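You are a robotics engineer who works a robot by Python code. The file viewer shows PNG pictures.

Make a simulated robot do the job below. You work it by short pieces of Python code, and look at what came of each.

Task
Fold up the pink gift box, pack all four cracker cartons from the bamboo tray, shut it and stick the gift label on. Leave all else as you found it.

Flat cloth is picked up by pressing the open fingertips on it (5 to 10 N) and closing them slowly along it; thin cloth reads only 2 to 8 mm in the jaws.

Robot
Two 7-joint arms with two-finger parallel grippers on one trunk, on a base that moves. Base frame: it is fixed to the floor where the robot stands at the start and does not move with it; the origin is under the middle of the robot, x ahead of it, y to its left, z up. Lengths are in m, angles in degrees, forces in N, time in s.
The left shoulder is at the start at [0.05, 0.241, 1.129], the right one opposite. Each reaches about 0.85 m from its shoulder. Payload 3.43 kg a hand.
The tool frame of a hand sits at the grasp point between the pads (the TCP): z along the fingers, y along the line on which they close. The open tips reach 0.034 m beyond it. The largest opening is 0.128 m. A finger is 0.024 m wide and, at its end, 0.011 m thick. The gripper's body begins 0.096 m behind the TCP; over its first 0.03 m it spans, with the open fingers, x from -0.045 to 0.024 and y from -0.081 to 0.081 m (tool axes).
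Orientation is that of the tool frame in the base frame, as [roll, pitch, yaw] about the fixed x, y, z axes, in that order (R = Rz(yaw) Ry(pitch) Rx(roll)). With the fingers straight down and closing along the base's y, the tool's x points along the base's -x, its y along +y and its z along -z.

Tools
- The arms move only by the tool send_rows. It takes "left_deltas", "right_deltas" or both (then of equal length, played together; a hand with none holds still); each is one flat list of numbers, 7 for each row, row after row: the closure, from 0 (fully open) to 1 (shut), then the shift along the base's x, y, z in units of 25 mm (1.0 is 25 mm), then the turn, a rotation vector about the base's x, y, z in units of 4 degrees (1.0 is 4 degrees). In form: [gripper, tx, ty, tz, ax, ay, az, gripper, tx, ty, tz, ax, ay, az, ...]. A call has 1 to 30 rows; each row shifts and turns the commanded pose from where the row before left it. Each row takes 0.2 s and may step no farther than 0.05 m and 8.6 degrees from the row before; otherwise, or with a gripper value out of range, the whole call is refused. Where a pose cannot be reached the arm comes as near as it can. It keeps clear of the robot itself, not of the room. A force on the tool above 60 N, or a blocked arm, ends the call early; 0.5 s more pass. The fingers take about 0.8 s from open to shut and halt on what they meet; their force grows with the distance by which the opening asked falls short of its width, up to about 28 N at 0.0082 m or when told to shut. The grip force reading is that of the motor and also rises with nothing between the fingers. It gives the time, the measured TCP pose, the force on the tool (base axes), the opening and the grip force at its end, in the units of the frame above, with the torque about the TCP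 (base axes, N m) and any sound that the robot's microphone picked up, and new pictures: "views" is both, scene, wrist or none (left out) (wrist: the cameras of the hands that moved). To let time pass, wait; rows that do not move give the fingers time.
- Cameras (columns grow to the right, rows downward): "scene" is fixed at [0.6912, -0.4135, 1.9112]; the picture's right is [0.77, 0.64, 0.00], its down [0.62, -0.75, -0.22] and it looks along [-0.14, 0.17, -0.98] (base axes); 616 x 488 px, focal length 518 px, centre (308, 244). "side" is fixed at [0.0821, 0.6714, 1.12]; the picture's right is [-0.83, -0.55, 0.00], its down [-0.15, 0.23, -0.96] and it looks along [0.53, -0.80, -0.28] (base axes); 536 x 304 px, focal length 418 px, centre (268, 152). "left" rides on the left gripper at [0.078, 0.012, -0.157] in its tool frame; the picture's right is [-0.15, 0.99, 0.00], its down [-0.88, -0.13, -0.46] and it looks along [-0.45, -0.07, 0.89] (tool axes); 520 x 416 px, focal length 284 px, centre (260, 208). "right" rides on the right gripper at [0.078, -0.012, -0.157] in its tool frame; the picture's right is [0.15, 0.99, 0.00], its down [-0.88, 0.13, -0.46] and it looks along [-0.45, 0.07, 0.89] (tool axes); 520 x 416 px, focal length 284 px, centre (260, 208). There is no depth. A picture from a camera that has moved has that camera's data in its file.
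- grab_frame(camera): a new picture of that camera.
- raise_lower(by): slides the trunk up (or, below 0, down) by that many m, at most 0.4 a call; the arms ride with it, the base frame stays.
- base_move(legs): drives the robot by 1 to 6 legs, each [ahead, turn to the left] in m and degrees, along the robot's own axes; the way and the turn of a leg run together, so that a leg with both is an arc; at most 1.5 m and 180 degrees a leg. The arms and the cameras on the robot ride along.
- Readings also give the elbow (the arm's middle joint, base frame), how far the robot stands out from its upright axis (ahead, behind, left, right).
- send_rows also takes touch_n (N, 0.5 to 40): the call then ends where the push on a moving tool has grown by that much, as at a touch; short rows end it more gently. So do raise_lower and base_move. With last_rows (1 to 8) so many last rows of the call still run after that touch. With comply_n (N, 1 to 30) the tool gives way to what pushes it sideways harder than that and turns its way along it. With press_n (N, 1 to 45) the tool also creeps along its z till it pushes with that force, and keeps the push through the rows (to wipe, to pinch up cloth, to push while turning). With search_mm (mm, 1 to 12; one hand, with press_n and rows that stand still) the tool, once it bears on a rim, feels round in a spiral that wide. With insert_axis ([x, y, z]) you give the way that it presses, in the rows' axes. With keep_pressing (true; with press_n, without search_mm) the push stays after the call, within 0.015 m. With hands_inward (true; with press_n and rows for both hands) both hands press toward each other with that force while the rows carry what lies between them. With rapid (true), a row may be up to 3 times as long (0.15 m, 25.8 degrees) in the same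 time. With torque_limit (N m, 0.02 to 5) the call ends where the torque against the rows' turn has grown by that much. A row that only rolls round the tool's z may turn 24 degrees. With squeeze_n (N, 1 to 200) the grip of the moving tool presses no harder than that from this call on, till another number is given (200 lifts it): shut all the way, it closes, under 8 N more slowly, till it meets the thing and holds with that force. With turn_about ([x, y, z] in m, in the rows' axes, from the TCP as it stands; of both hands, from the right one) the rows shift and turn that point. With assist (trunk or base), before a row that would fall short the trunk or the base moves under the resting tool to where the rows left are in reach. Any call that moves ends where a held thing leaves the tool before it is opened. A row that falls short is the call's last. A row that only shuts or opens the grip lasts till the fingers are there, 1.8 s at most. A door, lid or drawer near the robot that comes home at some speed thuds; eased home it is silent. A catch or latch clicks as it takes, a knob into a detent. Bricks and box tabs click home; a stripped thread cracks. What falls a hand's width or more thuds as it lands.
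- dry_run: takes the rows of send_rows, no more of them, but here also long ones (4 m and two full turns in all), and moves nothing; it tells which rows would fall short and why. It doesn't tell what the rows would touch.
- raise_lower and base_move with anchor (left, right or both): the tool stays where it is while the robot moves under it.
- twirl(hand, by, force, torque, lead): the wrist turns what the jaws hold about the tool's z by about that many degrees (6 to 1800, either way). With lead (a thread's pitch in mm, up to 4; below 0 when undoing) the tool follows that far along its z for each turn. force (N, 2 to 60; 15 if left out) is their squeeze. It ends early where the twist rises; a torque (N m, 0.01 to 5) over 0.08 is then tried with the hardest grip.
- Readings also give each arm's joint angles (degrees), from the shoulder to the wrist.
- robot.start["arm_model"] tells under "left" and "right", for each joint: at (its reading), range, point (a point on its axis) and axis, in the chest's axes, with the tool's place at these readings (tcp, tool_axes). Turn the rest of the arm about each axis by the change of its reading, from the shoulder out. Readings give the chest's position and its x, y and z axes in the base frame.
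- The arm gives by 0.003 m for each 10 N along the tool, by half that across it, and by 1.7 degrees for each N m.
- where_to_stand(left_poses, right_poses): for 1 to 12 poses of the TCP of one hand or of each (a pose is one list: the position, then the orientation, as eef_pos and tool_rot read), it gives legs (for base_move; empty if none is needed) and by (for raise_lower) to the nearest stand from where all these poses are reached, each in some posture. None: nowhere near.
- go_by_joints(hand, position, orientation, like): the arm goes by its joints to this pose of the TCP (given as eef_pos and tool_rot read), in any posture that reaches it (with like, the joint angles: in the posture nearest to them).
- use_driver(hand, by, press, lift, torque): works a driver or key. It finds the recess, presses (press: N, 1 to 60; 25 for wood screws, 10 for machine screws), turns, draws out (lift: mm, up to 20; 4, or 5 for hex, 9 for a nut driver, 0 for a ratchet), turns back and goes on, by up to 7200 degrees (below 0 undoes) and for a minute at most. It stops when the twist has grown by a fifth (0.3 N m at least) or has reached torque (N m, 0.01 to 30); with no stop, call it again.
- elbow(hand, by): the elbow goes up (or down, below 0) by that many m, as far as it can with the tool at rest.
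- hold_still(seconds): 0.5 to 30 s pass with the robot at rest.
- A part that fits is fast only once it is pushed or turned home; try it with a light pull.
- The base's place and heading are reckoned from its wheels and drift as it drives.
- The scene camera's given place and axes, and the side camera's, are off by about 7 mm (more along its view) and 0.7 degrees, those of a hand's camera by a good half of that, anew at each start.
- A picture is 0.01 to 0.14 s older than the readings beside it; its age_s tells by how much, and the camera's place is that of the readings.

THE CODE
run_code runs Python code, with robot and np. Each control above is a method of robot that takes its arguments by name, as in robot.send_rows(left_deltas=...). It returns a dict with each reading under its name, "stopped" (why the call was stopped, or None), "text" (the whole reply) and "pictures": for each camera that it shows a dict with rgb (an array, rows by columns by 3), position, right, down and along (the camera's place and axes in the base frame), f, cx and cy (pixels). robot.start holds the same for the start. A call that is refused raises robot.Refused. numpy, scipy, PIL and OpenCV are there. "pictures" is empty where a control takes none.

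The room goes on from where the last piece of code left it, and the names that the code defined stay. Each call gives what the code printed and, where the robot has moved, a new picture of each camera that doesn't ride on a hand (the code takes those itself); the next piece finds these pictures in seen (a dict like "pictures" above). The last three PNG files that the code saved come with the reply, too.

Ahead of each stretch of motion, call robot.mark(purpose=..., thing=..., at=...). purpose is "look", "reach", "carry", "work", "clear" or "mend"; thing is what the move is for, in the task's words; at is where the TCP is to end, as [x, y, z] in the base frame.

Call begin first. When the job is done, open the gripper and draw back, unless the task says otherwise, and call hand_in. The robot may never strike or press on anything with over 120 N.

Request:
begin()

```text
The code runs in /workdir/runs/start0.
t: 0.0
left_eef_pos: [0.4383, -0.0373, 1.0752]
left_tool_rot: [-180.0, 0.0, -179.9]
left_contact_force: [-0.2, -0.5, 0.1]
left_wrist_torque: [0.03, 0.02, -0.04]
left_grip_width: 0.1284
left_finger_force: 0.0
left_joint angles: [111.6, 3.3, -84.9, 74.0, -70.7, 101.6, -106.2]
left_elbow: [0.3403, 0.2402, 1.2431]
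right_eef_pos: [0.2944, -0.3278, 0.9858]
right_tool_rot: [180.0, -0.1, -180.0]
right_contact_force: [0.1, 0.1, -0.7]
right_wrist_torque: [0.01, 0.01, 0.01]
right_grip_width: 0.1281
right_finger_force: 0.0
right_joint angles: [51.3, 75.8, -25.5, 134.0, -77.5, 115.2, -124.2]
right_elbow: [0.1267, -0.5396, 1.0909]
trunk travel left (down, up): [-0.3, 0.101]
robot x, y, heading: [0.0021, -0.0005, -0.1]
stands out: [0.484, 0.28, 0.299, 0.609]
chest position: [0.0005, 0.0002, 1.129]
chest axes: [[1.0, 0.0, 0.0], [0.0, 1.0, 0.0], [0.0, 0.0, 1.0]]
at 0 s; pictures: scene, side
```

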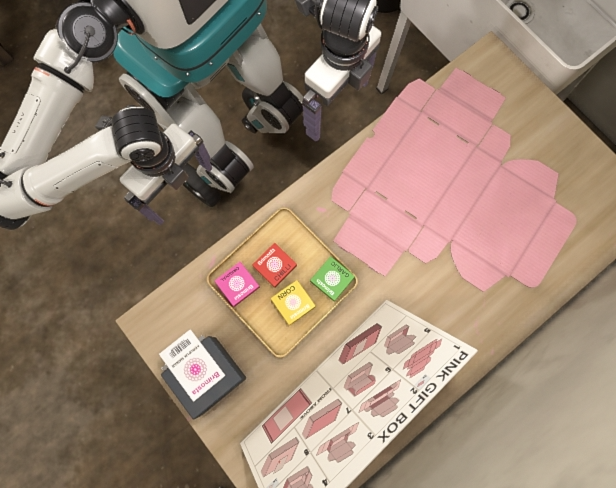

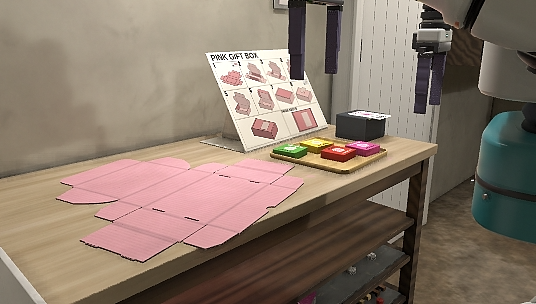

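```python
from PIL import Image
import cv2, json
print(robot.start.keys())
for k,v in robot.start.items():
    if k not in ('pictures','text'): print(k, v)
P={}
for c in ['scene','side','left','right']:
    r=robot.grab_frame(camera=c)
    P[c]=r['pictures'][c]
    print(c,{k:v for k,v in P[c].items() if k!='rgb'})
def up(a,s=2): return Image.fromarray(a).resize((int(a.shape[1]*s),int(a.shape[0]*s)),Image.LANCZOS)
up(P['scene']['rgb'],2.5).save('scene.png')
up(P['left']['rgb'],2).save('left.png')
up(P['right']['rgb'],2).save('right.png')
```

```text
dict_keys(['stopped', 'text', 't', 'left_eef_pos', 'left_tool_rot', 'left_contact_force', 'left_wrist_torque', 'left_grip_width', 'left_finger_force', 'left_joint angles', 'left_elbow', 'right_eef_pos', 'right_tool_rot', 'right_contact_force', 'right_wrist_torque', 'right_grip_width', 'right_finger_force', 'right_joint angles', 'right_elbow', 'trunk travel left (down, up)', 'robot x, y, heading', 'stands out', 'chest position', 'chest axes', 'pictures', 'arm_model'])
stopped None
t 0.0
left_eef_pos [0.4383, -0.0373, 1.0752]
left_tool_rot [-180.0, 0.0, -179.9]
left_contact_force [-0.2, -0.5, 0.1]
left_wrist_torque [0.03, 0.02, -0.04]
left_grip_width 0.1284
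left_finger_force 0.0
left_joint angles [111.6, 3.3, -84.9, 74.0, -70.7, 101.6, -106.2]
left_elbow [0.3403, 0.2402, 1.2431]
right_eef_pos [0.2944, -0.3278, 0.9858]
right_tool_rot [180.0, -0.1, -180.0]
right_contact_force [0.1, 0.1, -0.7]
right_wrist_torque [0.01, 0.01, 0.01]
right_grip_width 0.1281
right_finger_force 0.0
right_joint angles [51.3, 75.8, -25.5, 134.0, -77.5, 115.2, -124.2]
right_elbow [0.1267, -0.5396, 1.0909]
trunk travel left (down, up) [-0.3, 0.101]
robot x, y, heading [0.0021, -0.0005, -0.1]
stands out [0.484, 0.28, 0.299, 0.609]
chest position [0.0005, 0.0002, 1.129]
chest axes [[1.0, 0.0, 0.0], [0.0, 1.0, 0.0], [0.0, 0.0, 1.0]]
arm_model {'left': {'at': [111.56, 3.31, -84.86, 73.99, -70.72, 101.6, -106.25], 'range': [[-66.0, 170.0], [-23.0, 147.0], [-147.0, 147.0], [2.0, 144.0], [-164.0, 164.0], [-115.0, 115.0], [-172.0, 172.0]], 'point': [[0.05, 0.1767, 0.0], [0.05, 0.2411, 0.0], [0.1363, 0.2465, 0.0341], [0.3382, 0.2392, 0.1158], [0.3824, 0.1555, 0.1417], [0.4387, -0.0362, 0.1828], [0.4387, -0.0362, 0.1278]], 'axis': [[0.0, -1.0, 0.0], [-0.3675, 0.0, 0.93], [-0.9285, -0.0577, -0.3669], [0.3709, -0.0895, -0.9244], [-0.2758, 0.9398, -0.2016], [0.9595, 0.2816, 0.0004], [-0.0006, 0.0004, 1.0]], 'slides': [False, False, False, False, False, False, False], 'tcp': [0.4388, -0.0363, -0.0532], 'tool_axes': [[-1.0, -0.0019, -0.0006], [-0.0019, 1.0, -0.0004], [0.0006, -0.0004, -1.0]]}, 'right': {'at': [51.25, 75.79, -25.51, 133.99, -77.46, 115.16, -124.16], 'range': [[-66.0, 170.0], [-23.0, 147.0], [-147.0, 147.0], [2.0, 144.0], [-164.0, 164.0], [-115.0, 115.0], [-172.0, 172.0]], 'point': [[0.05, -0.1768, 0.0], [0.05, -0.2412, 0.0], [0.0678, -0.3313, -0.0143], [0.1272, -0.5396, -0.0388], [0.191, -0.4801, 0.006], [0.2946, -0.3272, 0.0927], [0.2946, -0.3272, 0.0377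]], 'axis': [[0.0, -1.0, 0.0], [-0.6259, 0.0, -0.7799], [0.1914, -0.9694, -0.1536], [-0.4128, -0.2215, 0.8835], [0.5077, 0.7493, 0.4251], [-0.8278, 0.5611, -0.0003], [0.0002, -0.0003, -1.0]], 'slides': [False, False, False, False, False, False, False], 'tcp': [0.2946, -0.3273, -0.1433], 'tool_axes': [[-1.0, -0.0005, -0.0002], [-0.0005, 1.0, -0.0003], [0.0002, -0.0003, -1.0]]}}
scene {'position': array([ 0.6912, -0.4135,  1.9112]), 'right': array([0.7701, 0.6379, 0.    ]), 'down': array([ 0.622 , -0.7509, -0.2218]), 'along': array([-0.1415,  0.1708, -0.9751]), 'f': 518.2, 'cx': 308.0, 'cy': 244.0, 'age_s': 0.112}
side {'position': array([0.0821, 0.6714, 1.12  ]), 'right': array([-0.8325, -0.554 ,  0.    ]), 'down': array([-0.1533,  0.2303, -0.961 ]), 'along': array([ 0.5324, -0.8   , -0.2767]), 'f': 417.6, 'cx': 268.0, 'cy': 152.0, 'age_s': 0.079}
left {'position': array([ 0.3625, -0.0236,  1.2328]), 'right': array([ 1.450e-01,  9.894e-01, -1.000e-04]), 'down': array([ 0.8812, -0.1291,  0.4547]), 'along': array([ 0.4498, -0.0661, -0.8906]), 'f': 283.6, 'cx': 260.0, 'cy': 208.0, 'age_s': 0.047}
right {'position': array([ 0.218 , -0.3386,  1.1419]), 'right': array([-1.457e-01,  9.894e-01, -7.000e-04]), 'down': array([0.8809, 0.13  , 0.4551]), 'along': array([ 0.4504,  0.0657, -0.8904]), 'f': 283.6, 'cx': 260.0, 'cy': 208.0, 'age_s': 0.034}
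at 0 s; pictures: scene.png, left.png, right.png
```

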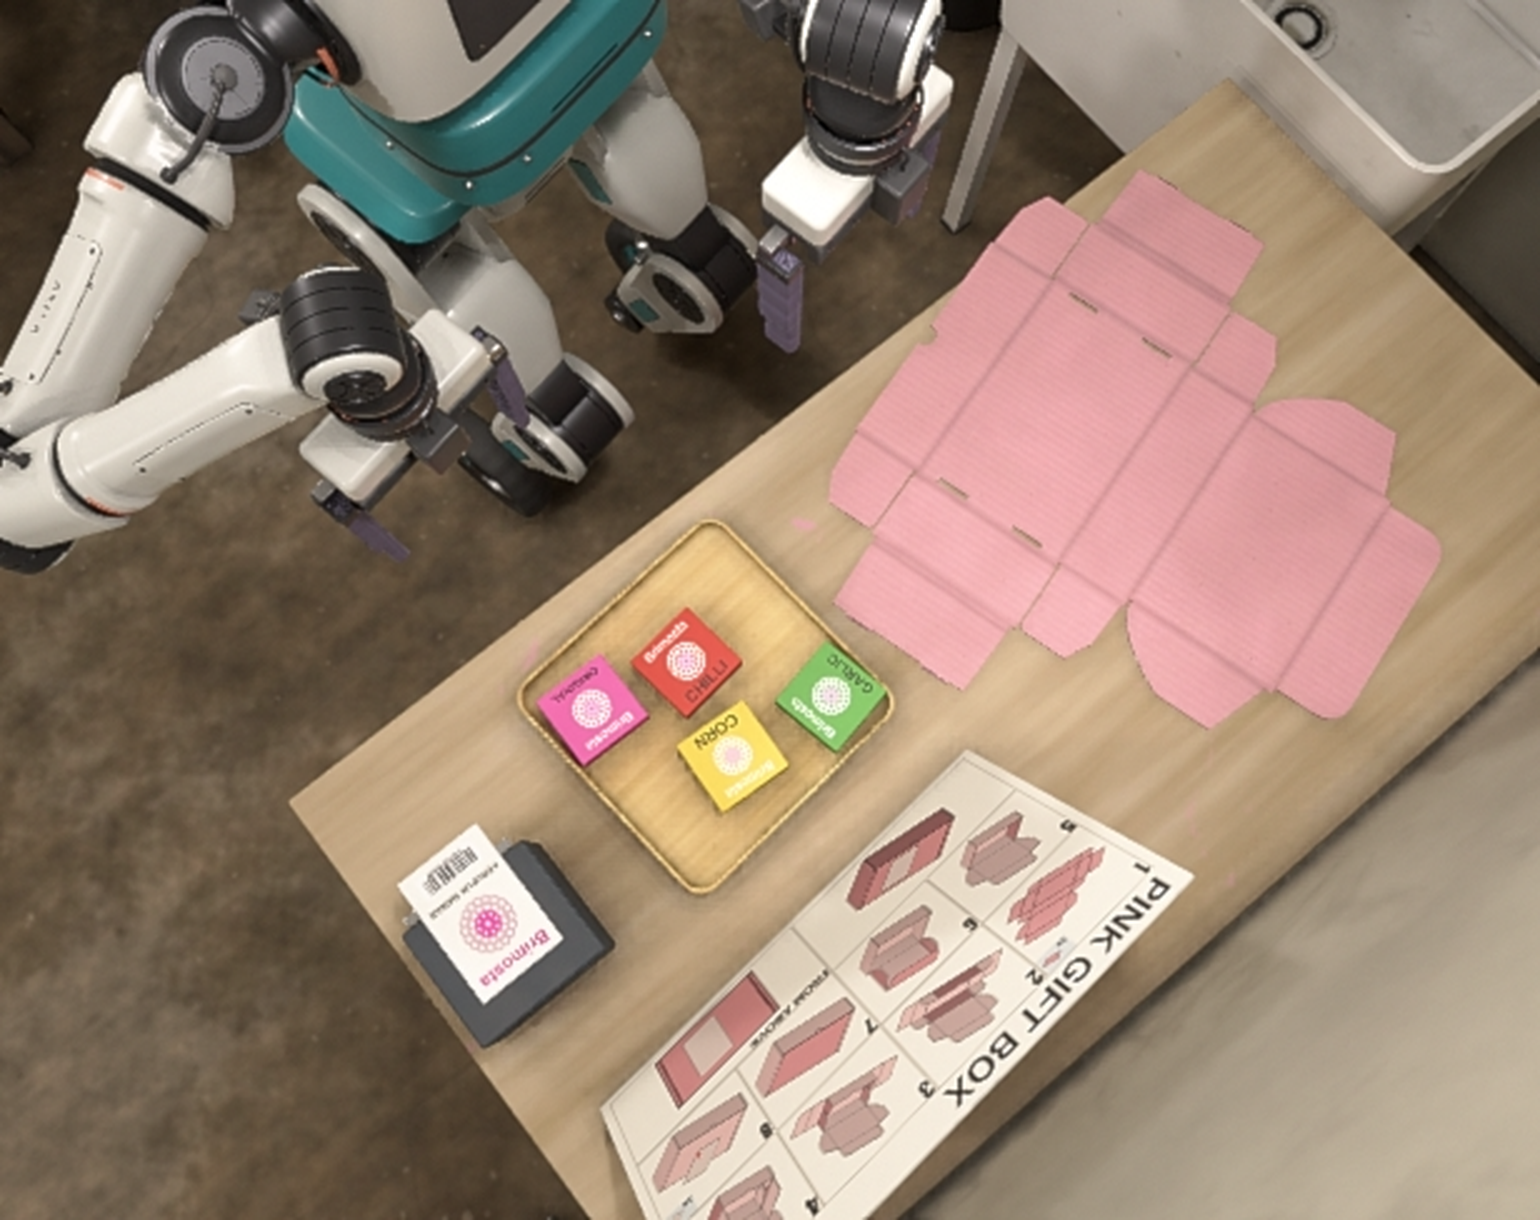

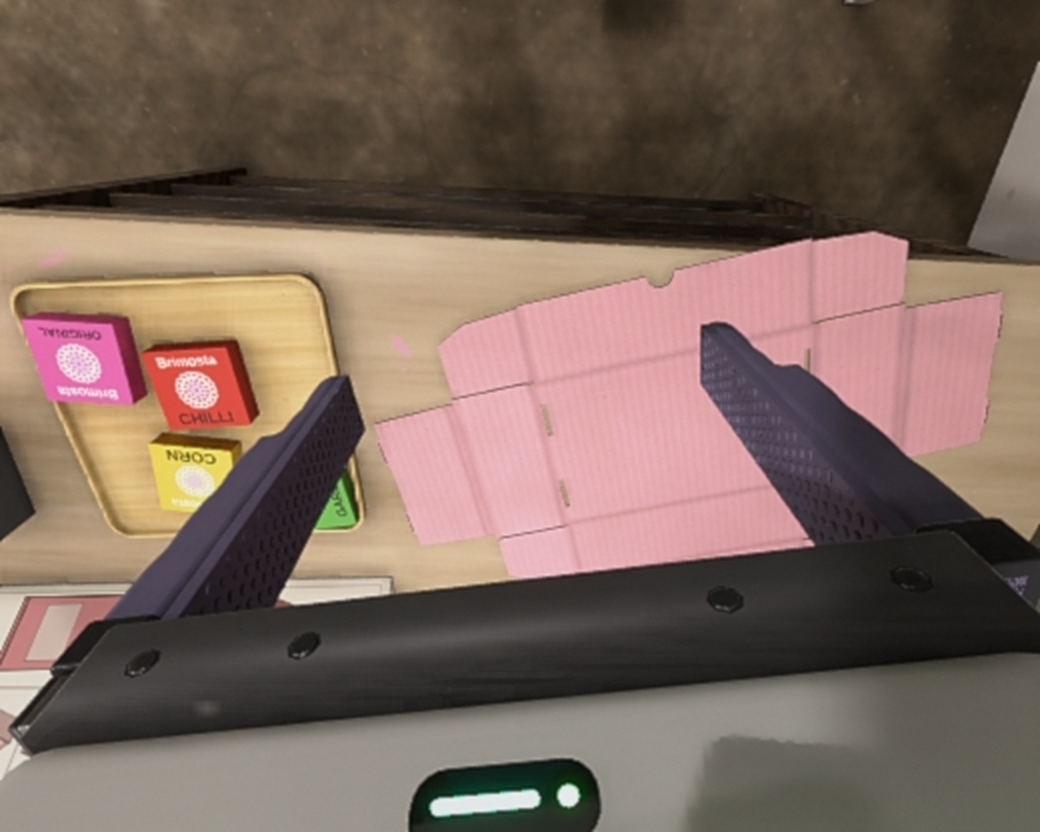

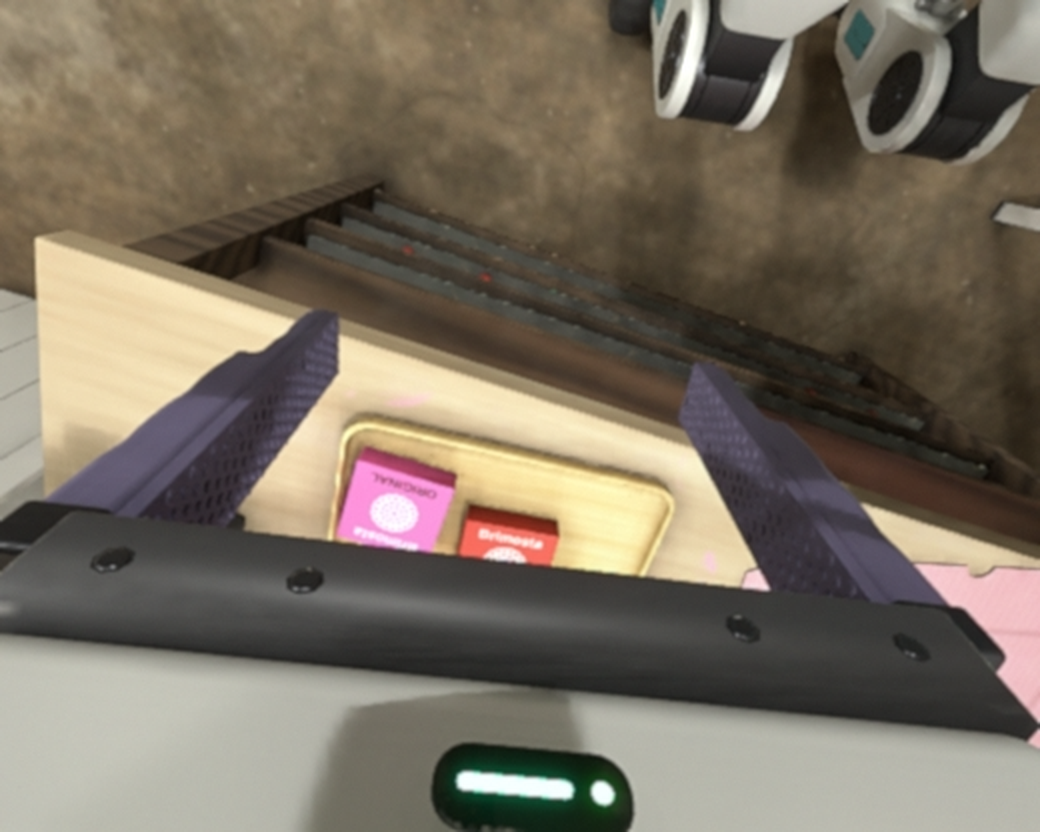

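```python
def avg(c,n=8):
    fs=[robot.grab_frame(camera=c)['pictures'][c] for i in range(n)]
    p=dict(fs[-1]); p['rgb']=np.mean([f['rgb'].astype(float) for f in fs],0).round().astype(np.uint8); return p
P0={c:avg(c) for c in ['scene','side','left','right']}
import pickle; pickle.dump(P0,open('P0.pkl','wb'))
def crop(p,x0,y0,x1,y1,s,name):
    a=p['rgb'] if isinstance(p,dict) else p
    Image.fromarray(a[y0:y1,x0:x1]).resize((int((x1-x0)*s),int((y1-y0)*s)),Image.BICUBIC).save(name)
crop(P0['side'],195,40,345,160,9,'sheet_side.png')
a=P0['scene']['rgb'][290:488,230:490]
Image.fromarray(a).resize((260*6,198*6),Image.LANCZOS).rotate(-135,expand=True,resample=Image.BICUBIC).save('sheet_scene.png')
up(P0['side']['rgb'],3).save('side.png')
```

```text
at 0 s; pictures: sheet_side.png, sheet_scene.png, side.png
```

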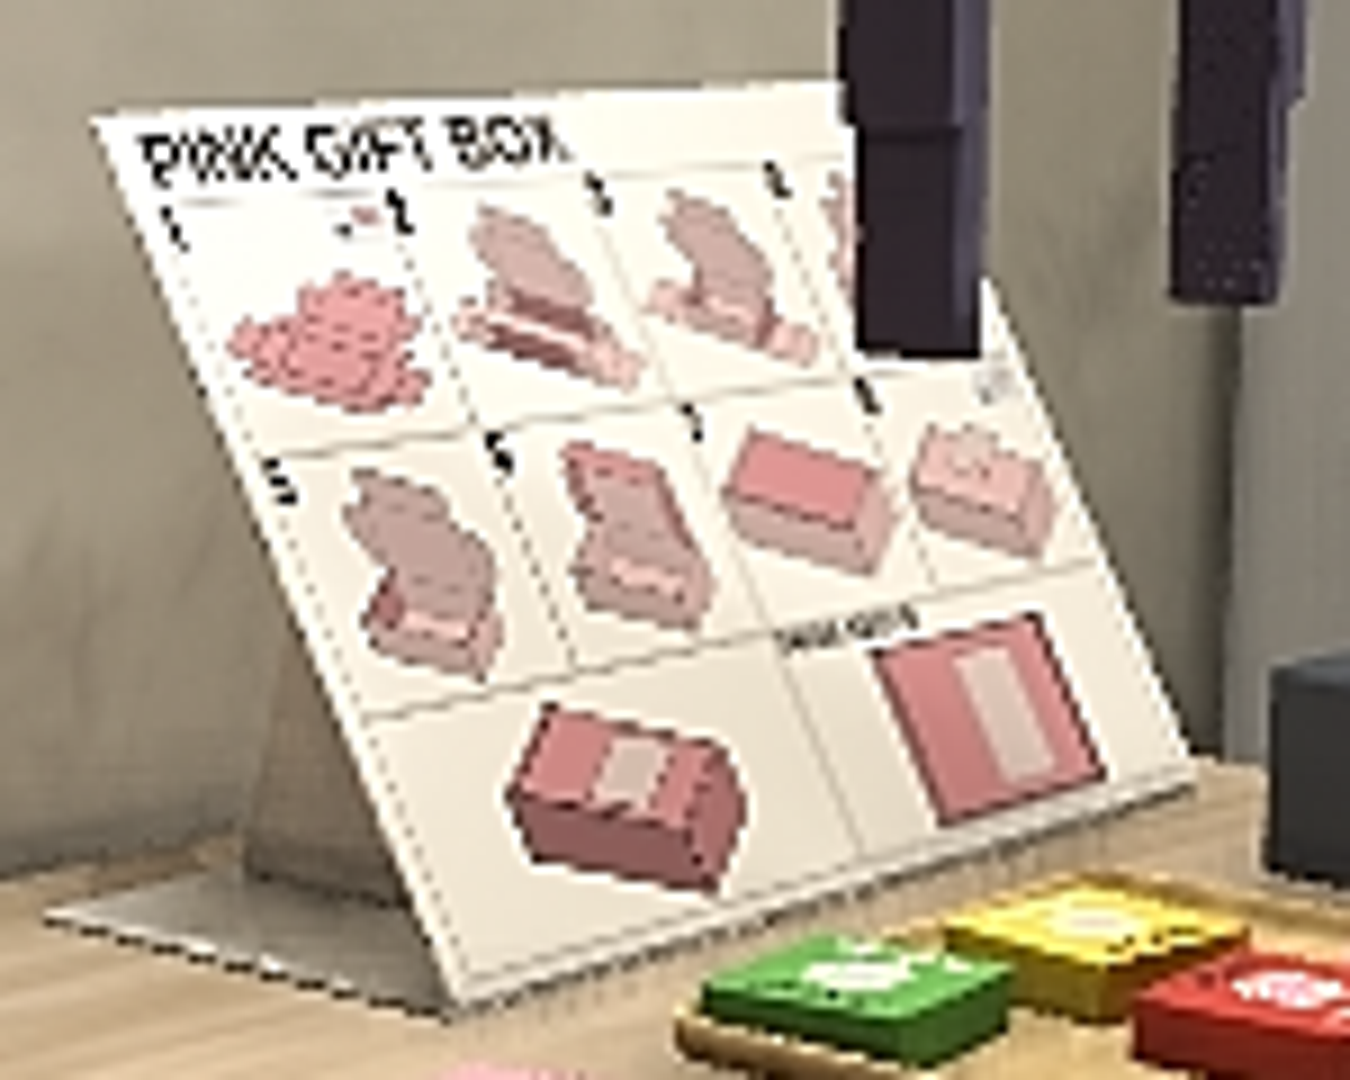

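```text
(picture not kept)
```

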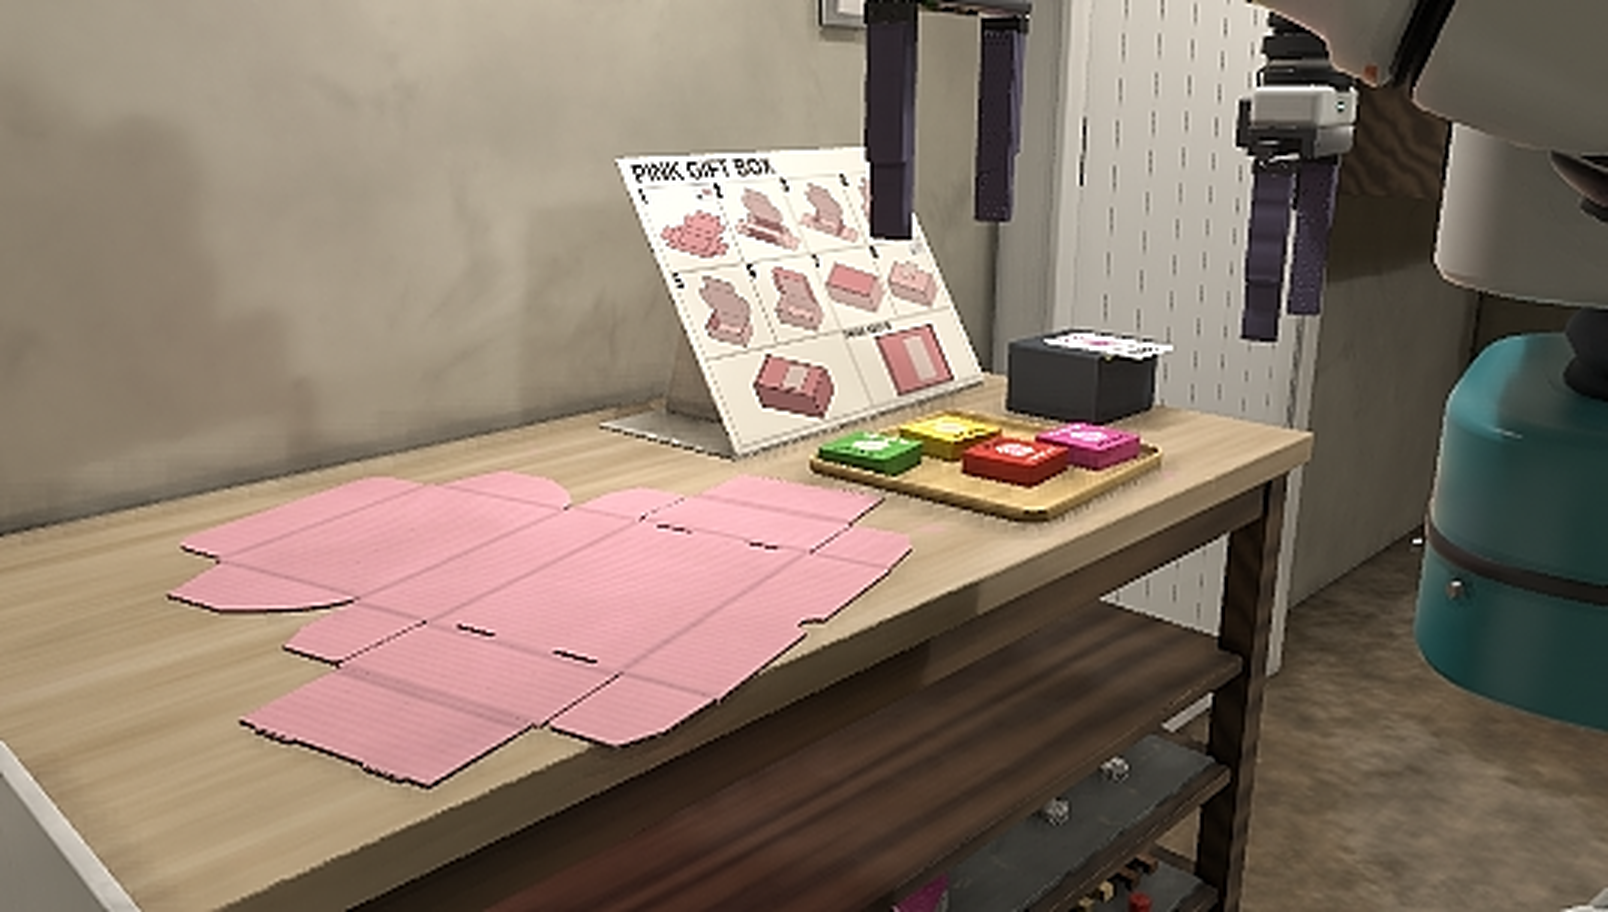

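```python
def ray(p,u,v):
    d=np.array(p['along'])+np.array(p['right'])*(u-p['cx'])/p['f']+np.array(p['down'])*(v-p['cy'])/p['f']
    return np.array(p['position']),d/np.linalg.norm(d)
def onz(p,u,v,z):
    o,d=ray(p,u,v); return o+d*(z-o[2])/d[2]
def proj(p,X):
    X=np.asarray(X,float)-p['position']; z=X@p['along']
    return np.stack([p['cx']+p['f']*(X@p['right'])/z,p['cy']+p['f']*(X@p['down'])/z],-1)
def tri(obs):
    A=np.zeros((3,3));b=np.zeros(3)
    for p,u,v in obs:
        o,d=ray(p,u,v);M=np.eye(3)-np.outer(d,d);A+=M;b+=M@o
    X=np.linalg.solve(A,b)
    return X,[np.round(proj(p,X)-[u,v],1) for p,u,v in obs]
S,D,L,R=P0['scene'],P0['side'],P0['left'],P0['right']
np.set_printoptions(precision=4,suppress=True)
for n,o in {
 'slot1':[(S,953/2.5,488/2.5),(D,764/3,546/3),(L,547/2,420/2)],
 'slot2':[(S,1027/2.5,536/2.5),(D,674/3,529/3),(L,565/2,493/2)],
 'slot3':[(S,1084/2.5,302/2.5),(D,575/3,657/3)],
 'slot4':[(S,1157/2.5,347/2.5),(D,476/3,630/3)],
 'notch':[(S,935/2.5,337/2.5),(D,805/3,626/3),(L,660/2,285/2),(R,982/2,575/2)],
 'tabcorner':[(S,290/2.5,801/2.5),(D,1311/3,435/3),(R,35/2,238/2)],
 'Rwall':[(S,835/2.5,603/2.5),(D,885/3,498/3),(L,376/2,423/2)],
 'Lwall':[(S,1141/2.5,170/2.5),(D,430/3,786/3),(L,1002/2,292/2)],
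 }.items(): print(n,tri(o))
src=np.float32([[1193,875],[968,750],[600,1109]])/2.5
```

```text
slot1 (array([ 0.5854, -0.0311,  0.804 ]), [array([-0.6,  0.8]), array([-0.2, -0.5]), array([ 1.2, -0.6])])
slot2 (array([ 0.6634, -0.024 ,  0.8035]), [array([-0.5,  0.7]), array([ 0.1, -0.3]), array([ 1.2, -0.2])])
slot3 (array([0.5664, 0.1889, 0.8055]), [array([-1. ,  0.1]), array([-1.3, -0.2])])
slot4 (array([0.6443, 0.1947, 0.8059]), [array([-1.4,  0.2]), array([-1.6, -0.4])])
notch (array([0.482 , 0.0708, 0.8009]), [array([-1.9,  1.8]), array([-0.4,  0.5]), array([ 2.7, -2.3]), array([0.5, 2.9])])
tabcorner (array([ 0.3223, -0.6096,  0.7968]), [array([0.2, 0.9]), array([ 2.4, -0.1]), array([3.9, 4.4])])
Rwall (array([ 0.5691, -0.1786,  0.8025]), [array([-0.6, -0.1]), array([-0.4,  0.1]), array([0.1, 0.2])])
Lwall (array([0.5276, 0.3292, 0.8034]), [array([-1.9,  1.7]), array([-1.8, -0.4]), array([ 3.1, -0.4])])
at 0 s; pictures: none, as the robot has not moved
```

```python
def ortho(p,z,x0,x1,y0,y1,res=0.0005,name=None,grid=0.05):
    # picture: up = +x, left = +y
    xs=np.arange(x1,x0,-res); ys=np.arange(y1,y0,-res)
    X,Y=np.meshgrid(xs,ys,indexing='ij')
    uv=proj(p,np.stack([X,Y,np.full_like(X,z)],-1)).astype(np.float32)
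    im=cv2.remap(p['rgb'],uv[...,0]-0.5,uv[...,1]-0.5,cv2.INTER_CUBIC)
    if grid:
        for x in np.arange(np.ceil(x0/grid)*grid,x1,grid):
            r=int(round((x1-x)/res)); cv2.line(im,(0,r),(12,r),(0,0,255),1); cv2.putText(im,f'{x:.2f}',(14,r+4),0,0.4,(0,0,255),1)
            for y in np.arange(np.ceil(y0/grid)*grid,y1,grid):
                c=int(round((y1-y)/res)); cv2.drawMarker(im,(c,r),(0,0,255),0,5,1)
        for y in np.arange(np.ceil(y0/grid)*grid,y1,grid):
            c=int(round((y1-y)/res)); cv2.putText(im,f'{y:.2f}',(c-15,12),0,0.4,(0,0,255),1)
    if name: Image.fromarray(im).save(name)
    return im
ortho(S,0.803,0.42,1.05,-0.25,0.42,0.0005,'o_scene.png')
ortho(S,0.803,0.28,1.05,-0.7,0.5,0.001,'o_all.png')
# sheet
TL,_=tri([(S,1193/2.5,875/2.5),(D,616/3,159/3)]);BL,_=tri([(S,968/2.5,750/2.5),(D,737/3,457/3)]);BR,_=tri([(S,600/2.5,1109/2.5),(D,984/3,379/3)])
print(TL,BL,BR)
a,b=np.meshgrid(np.linspace(-.02,1.05,1700),np.linspace(-.02,1.02,1200))
X=TL+(BR-BL)*a[...,None]+(BL-TL)*b[...,None]
uv=proj(S,X).astype(np.float32)
Image.fromarray(cv2.remap(S['rgb'],uv[...,0]-.5,uv[...,1]-.5,cv2.INTER_CUBIC)).save('sheet.png')
```

```text
[ 0.8886 -0.2259  1.0631] [ 0.7393 -0.2061  0.8039] [ 0.6906 -0.623   0.8053]
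at 0 s; pictures: o_scene.png, o_all.png, sheet.png
```

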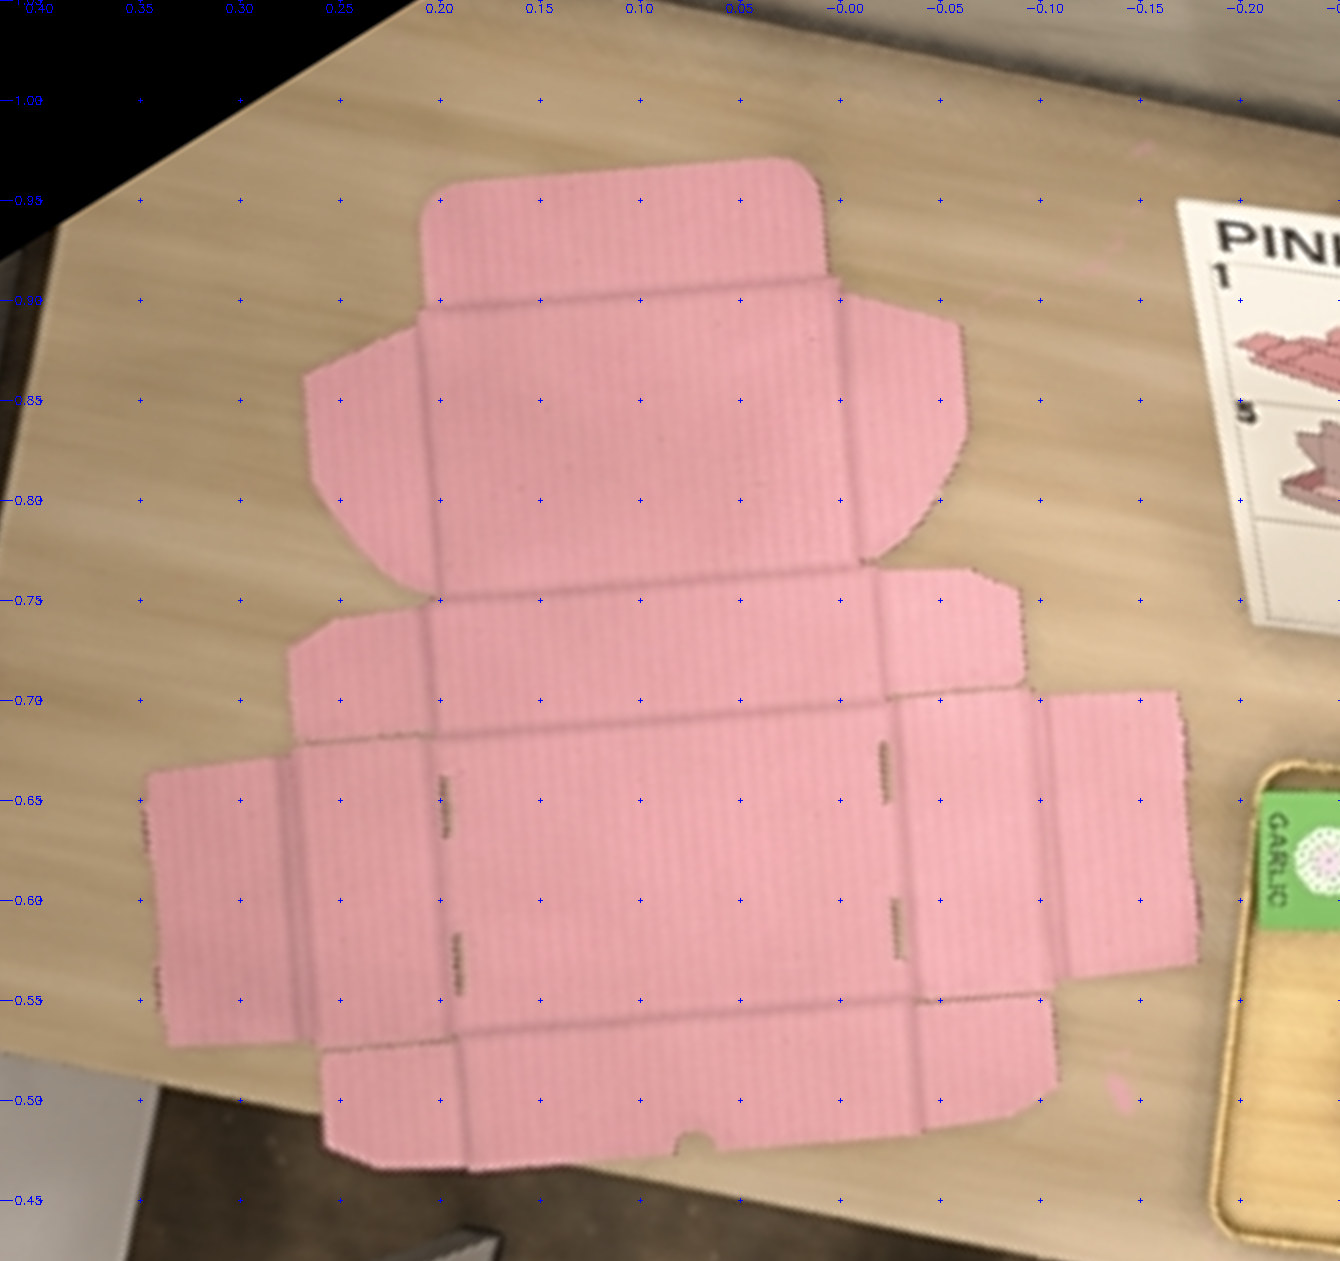

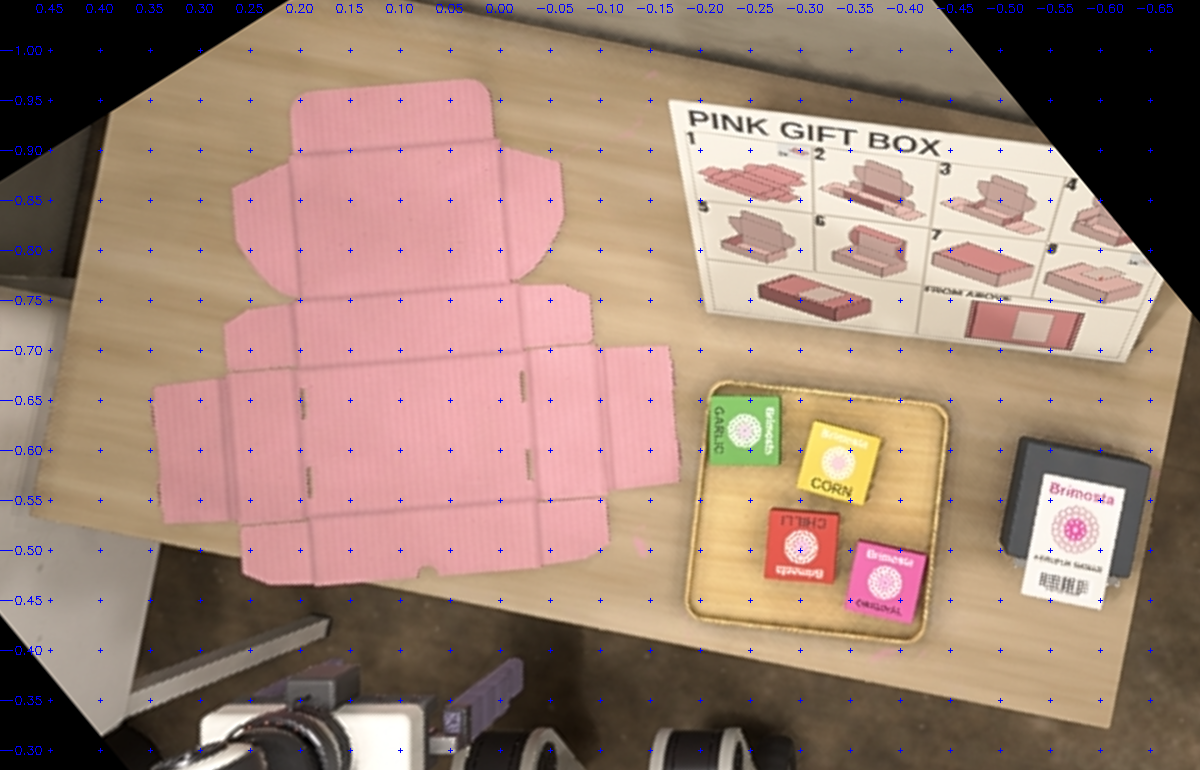

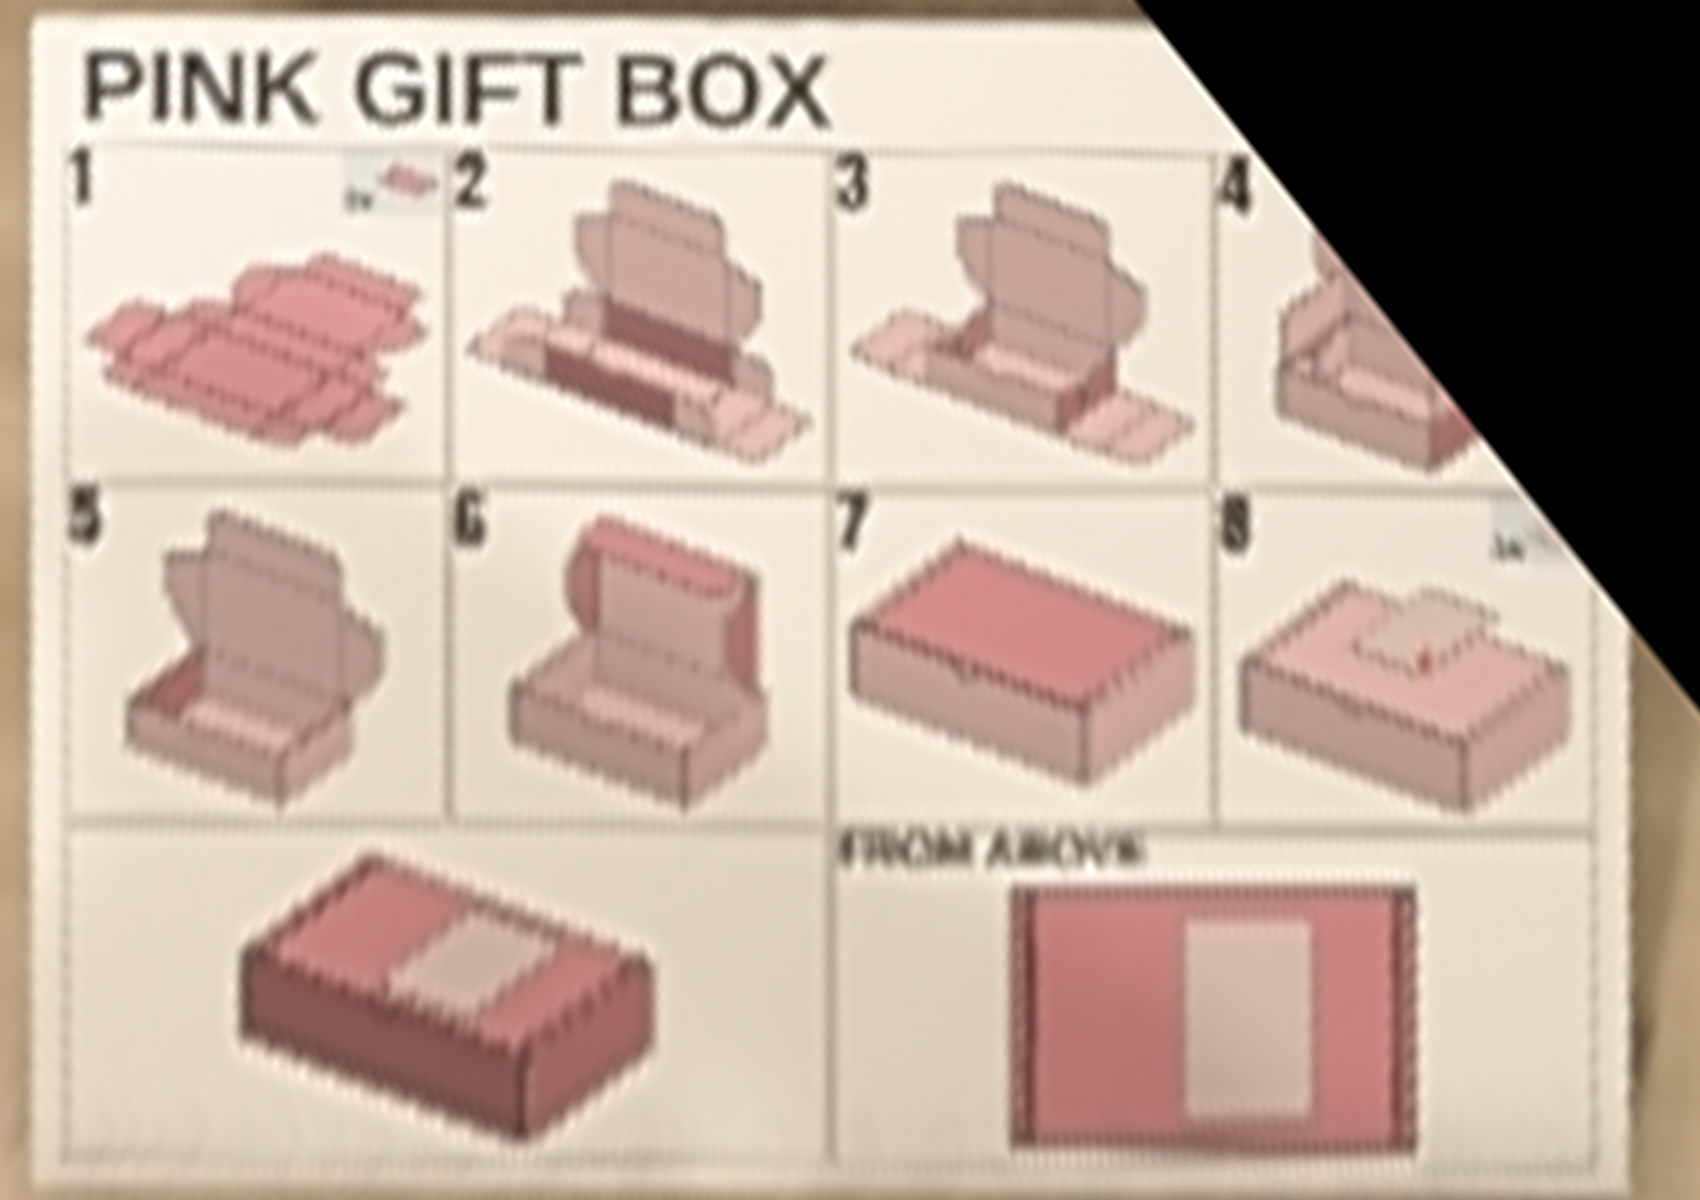

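```python
ortho(D,0.803,0.42,1.05,-0.25,0.42,0.0005,'o_side.png')
ortho(L,0.803,0.42,0.80,-0.25,0.42,0.0005,'o_left.png')
crop(D,45,145,315,275,6,'side_z.png')
```

```text
at 0 s; pictures: o_side.png, o_left.png, side_z.png
```

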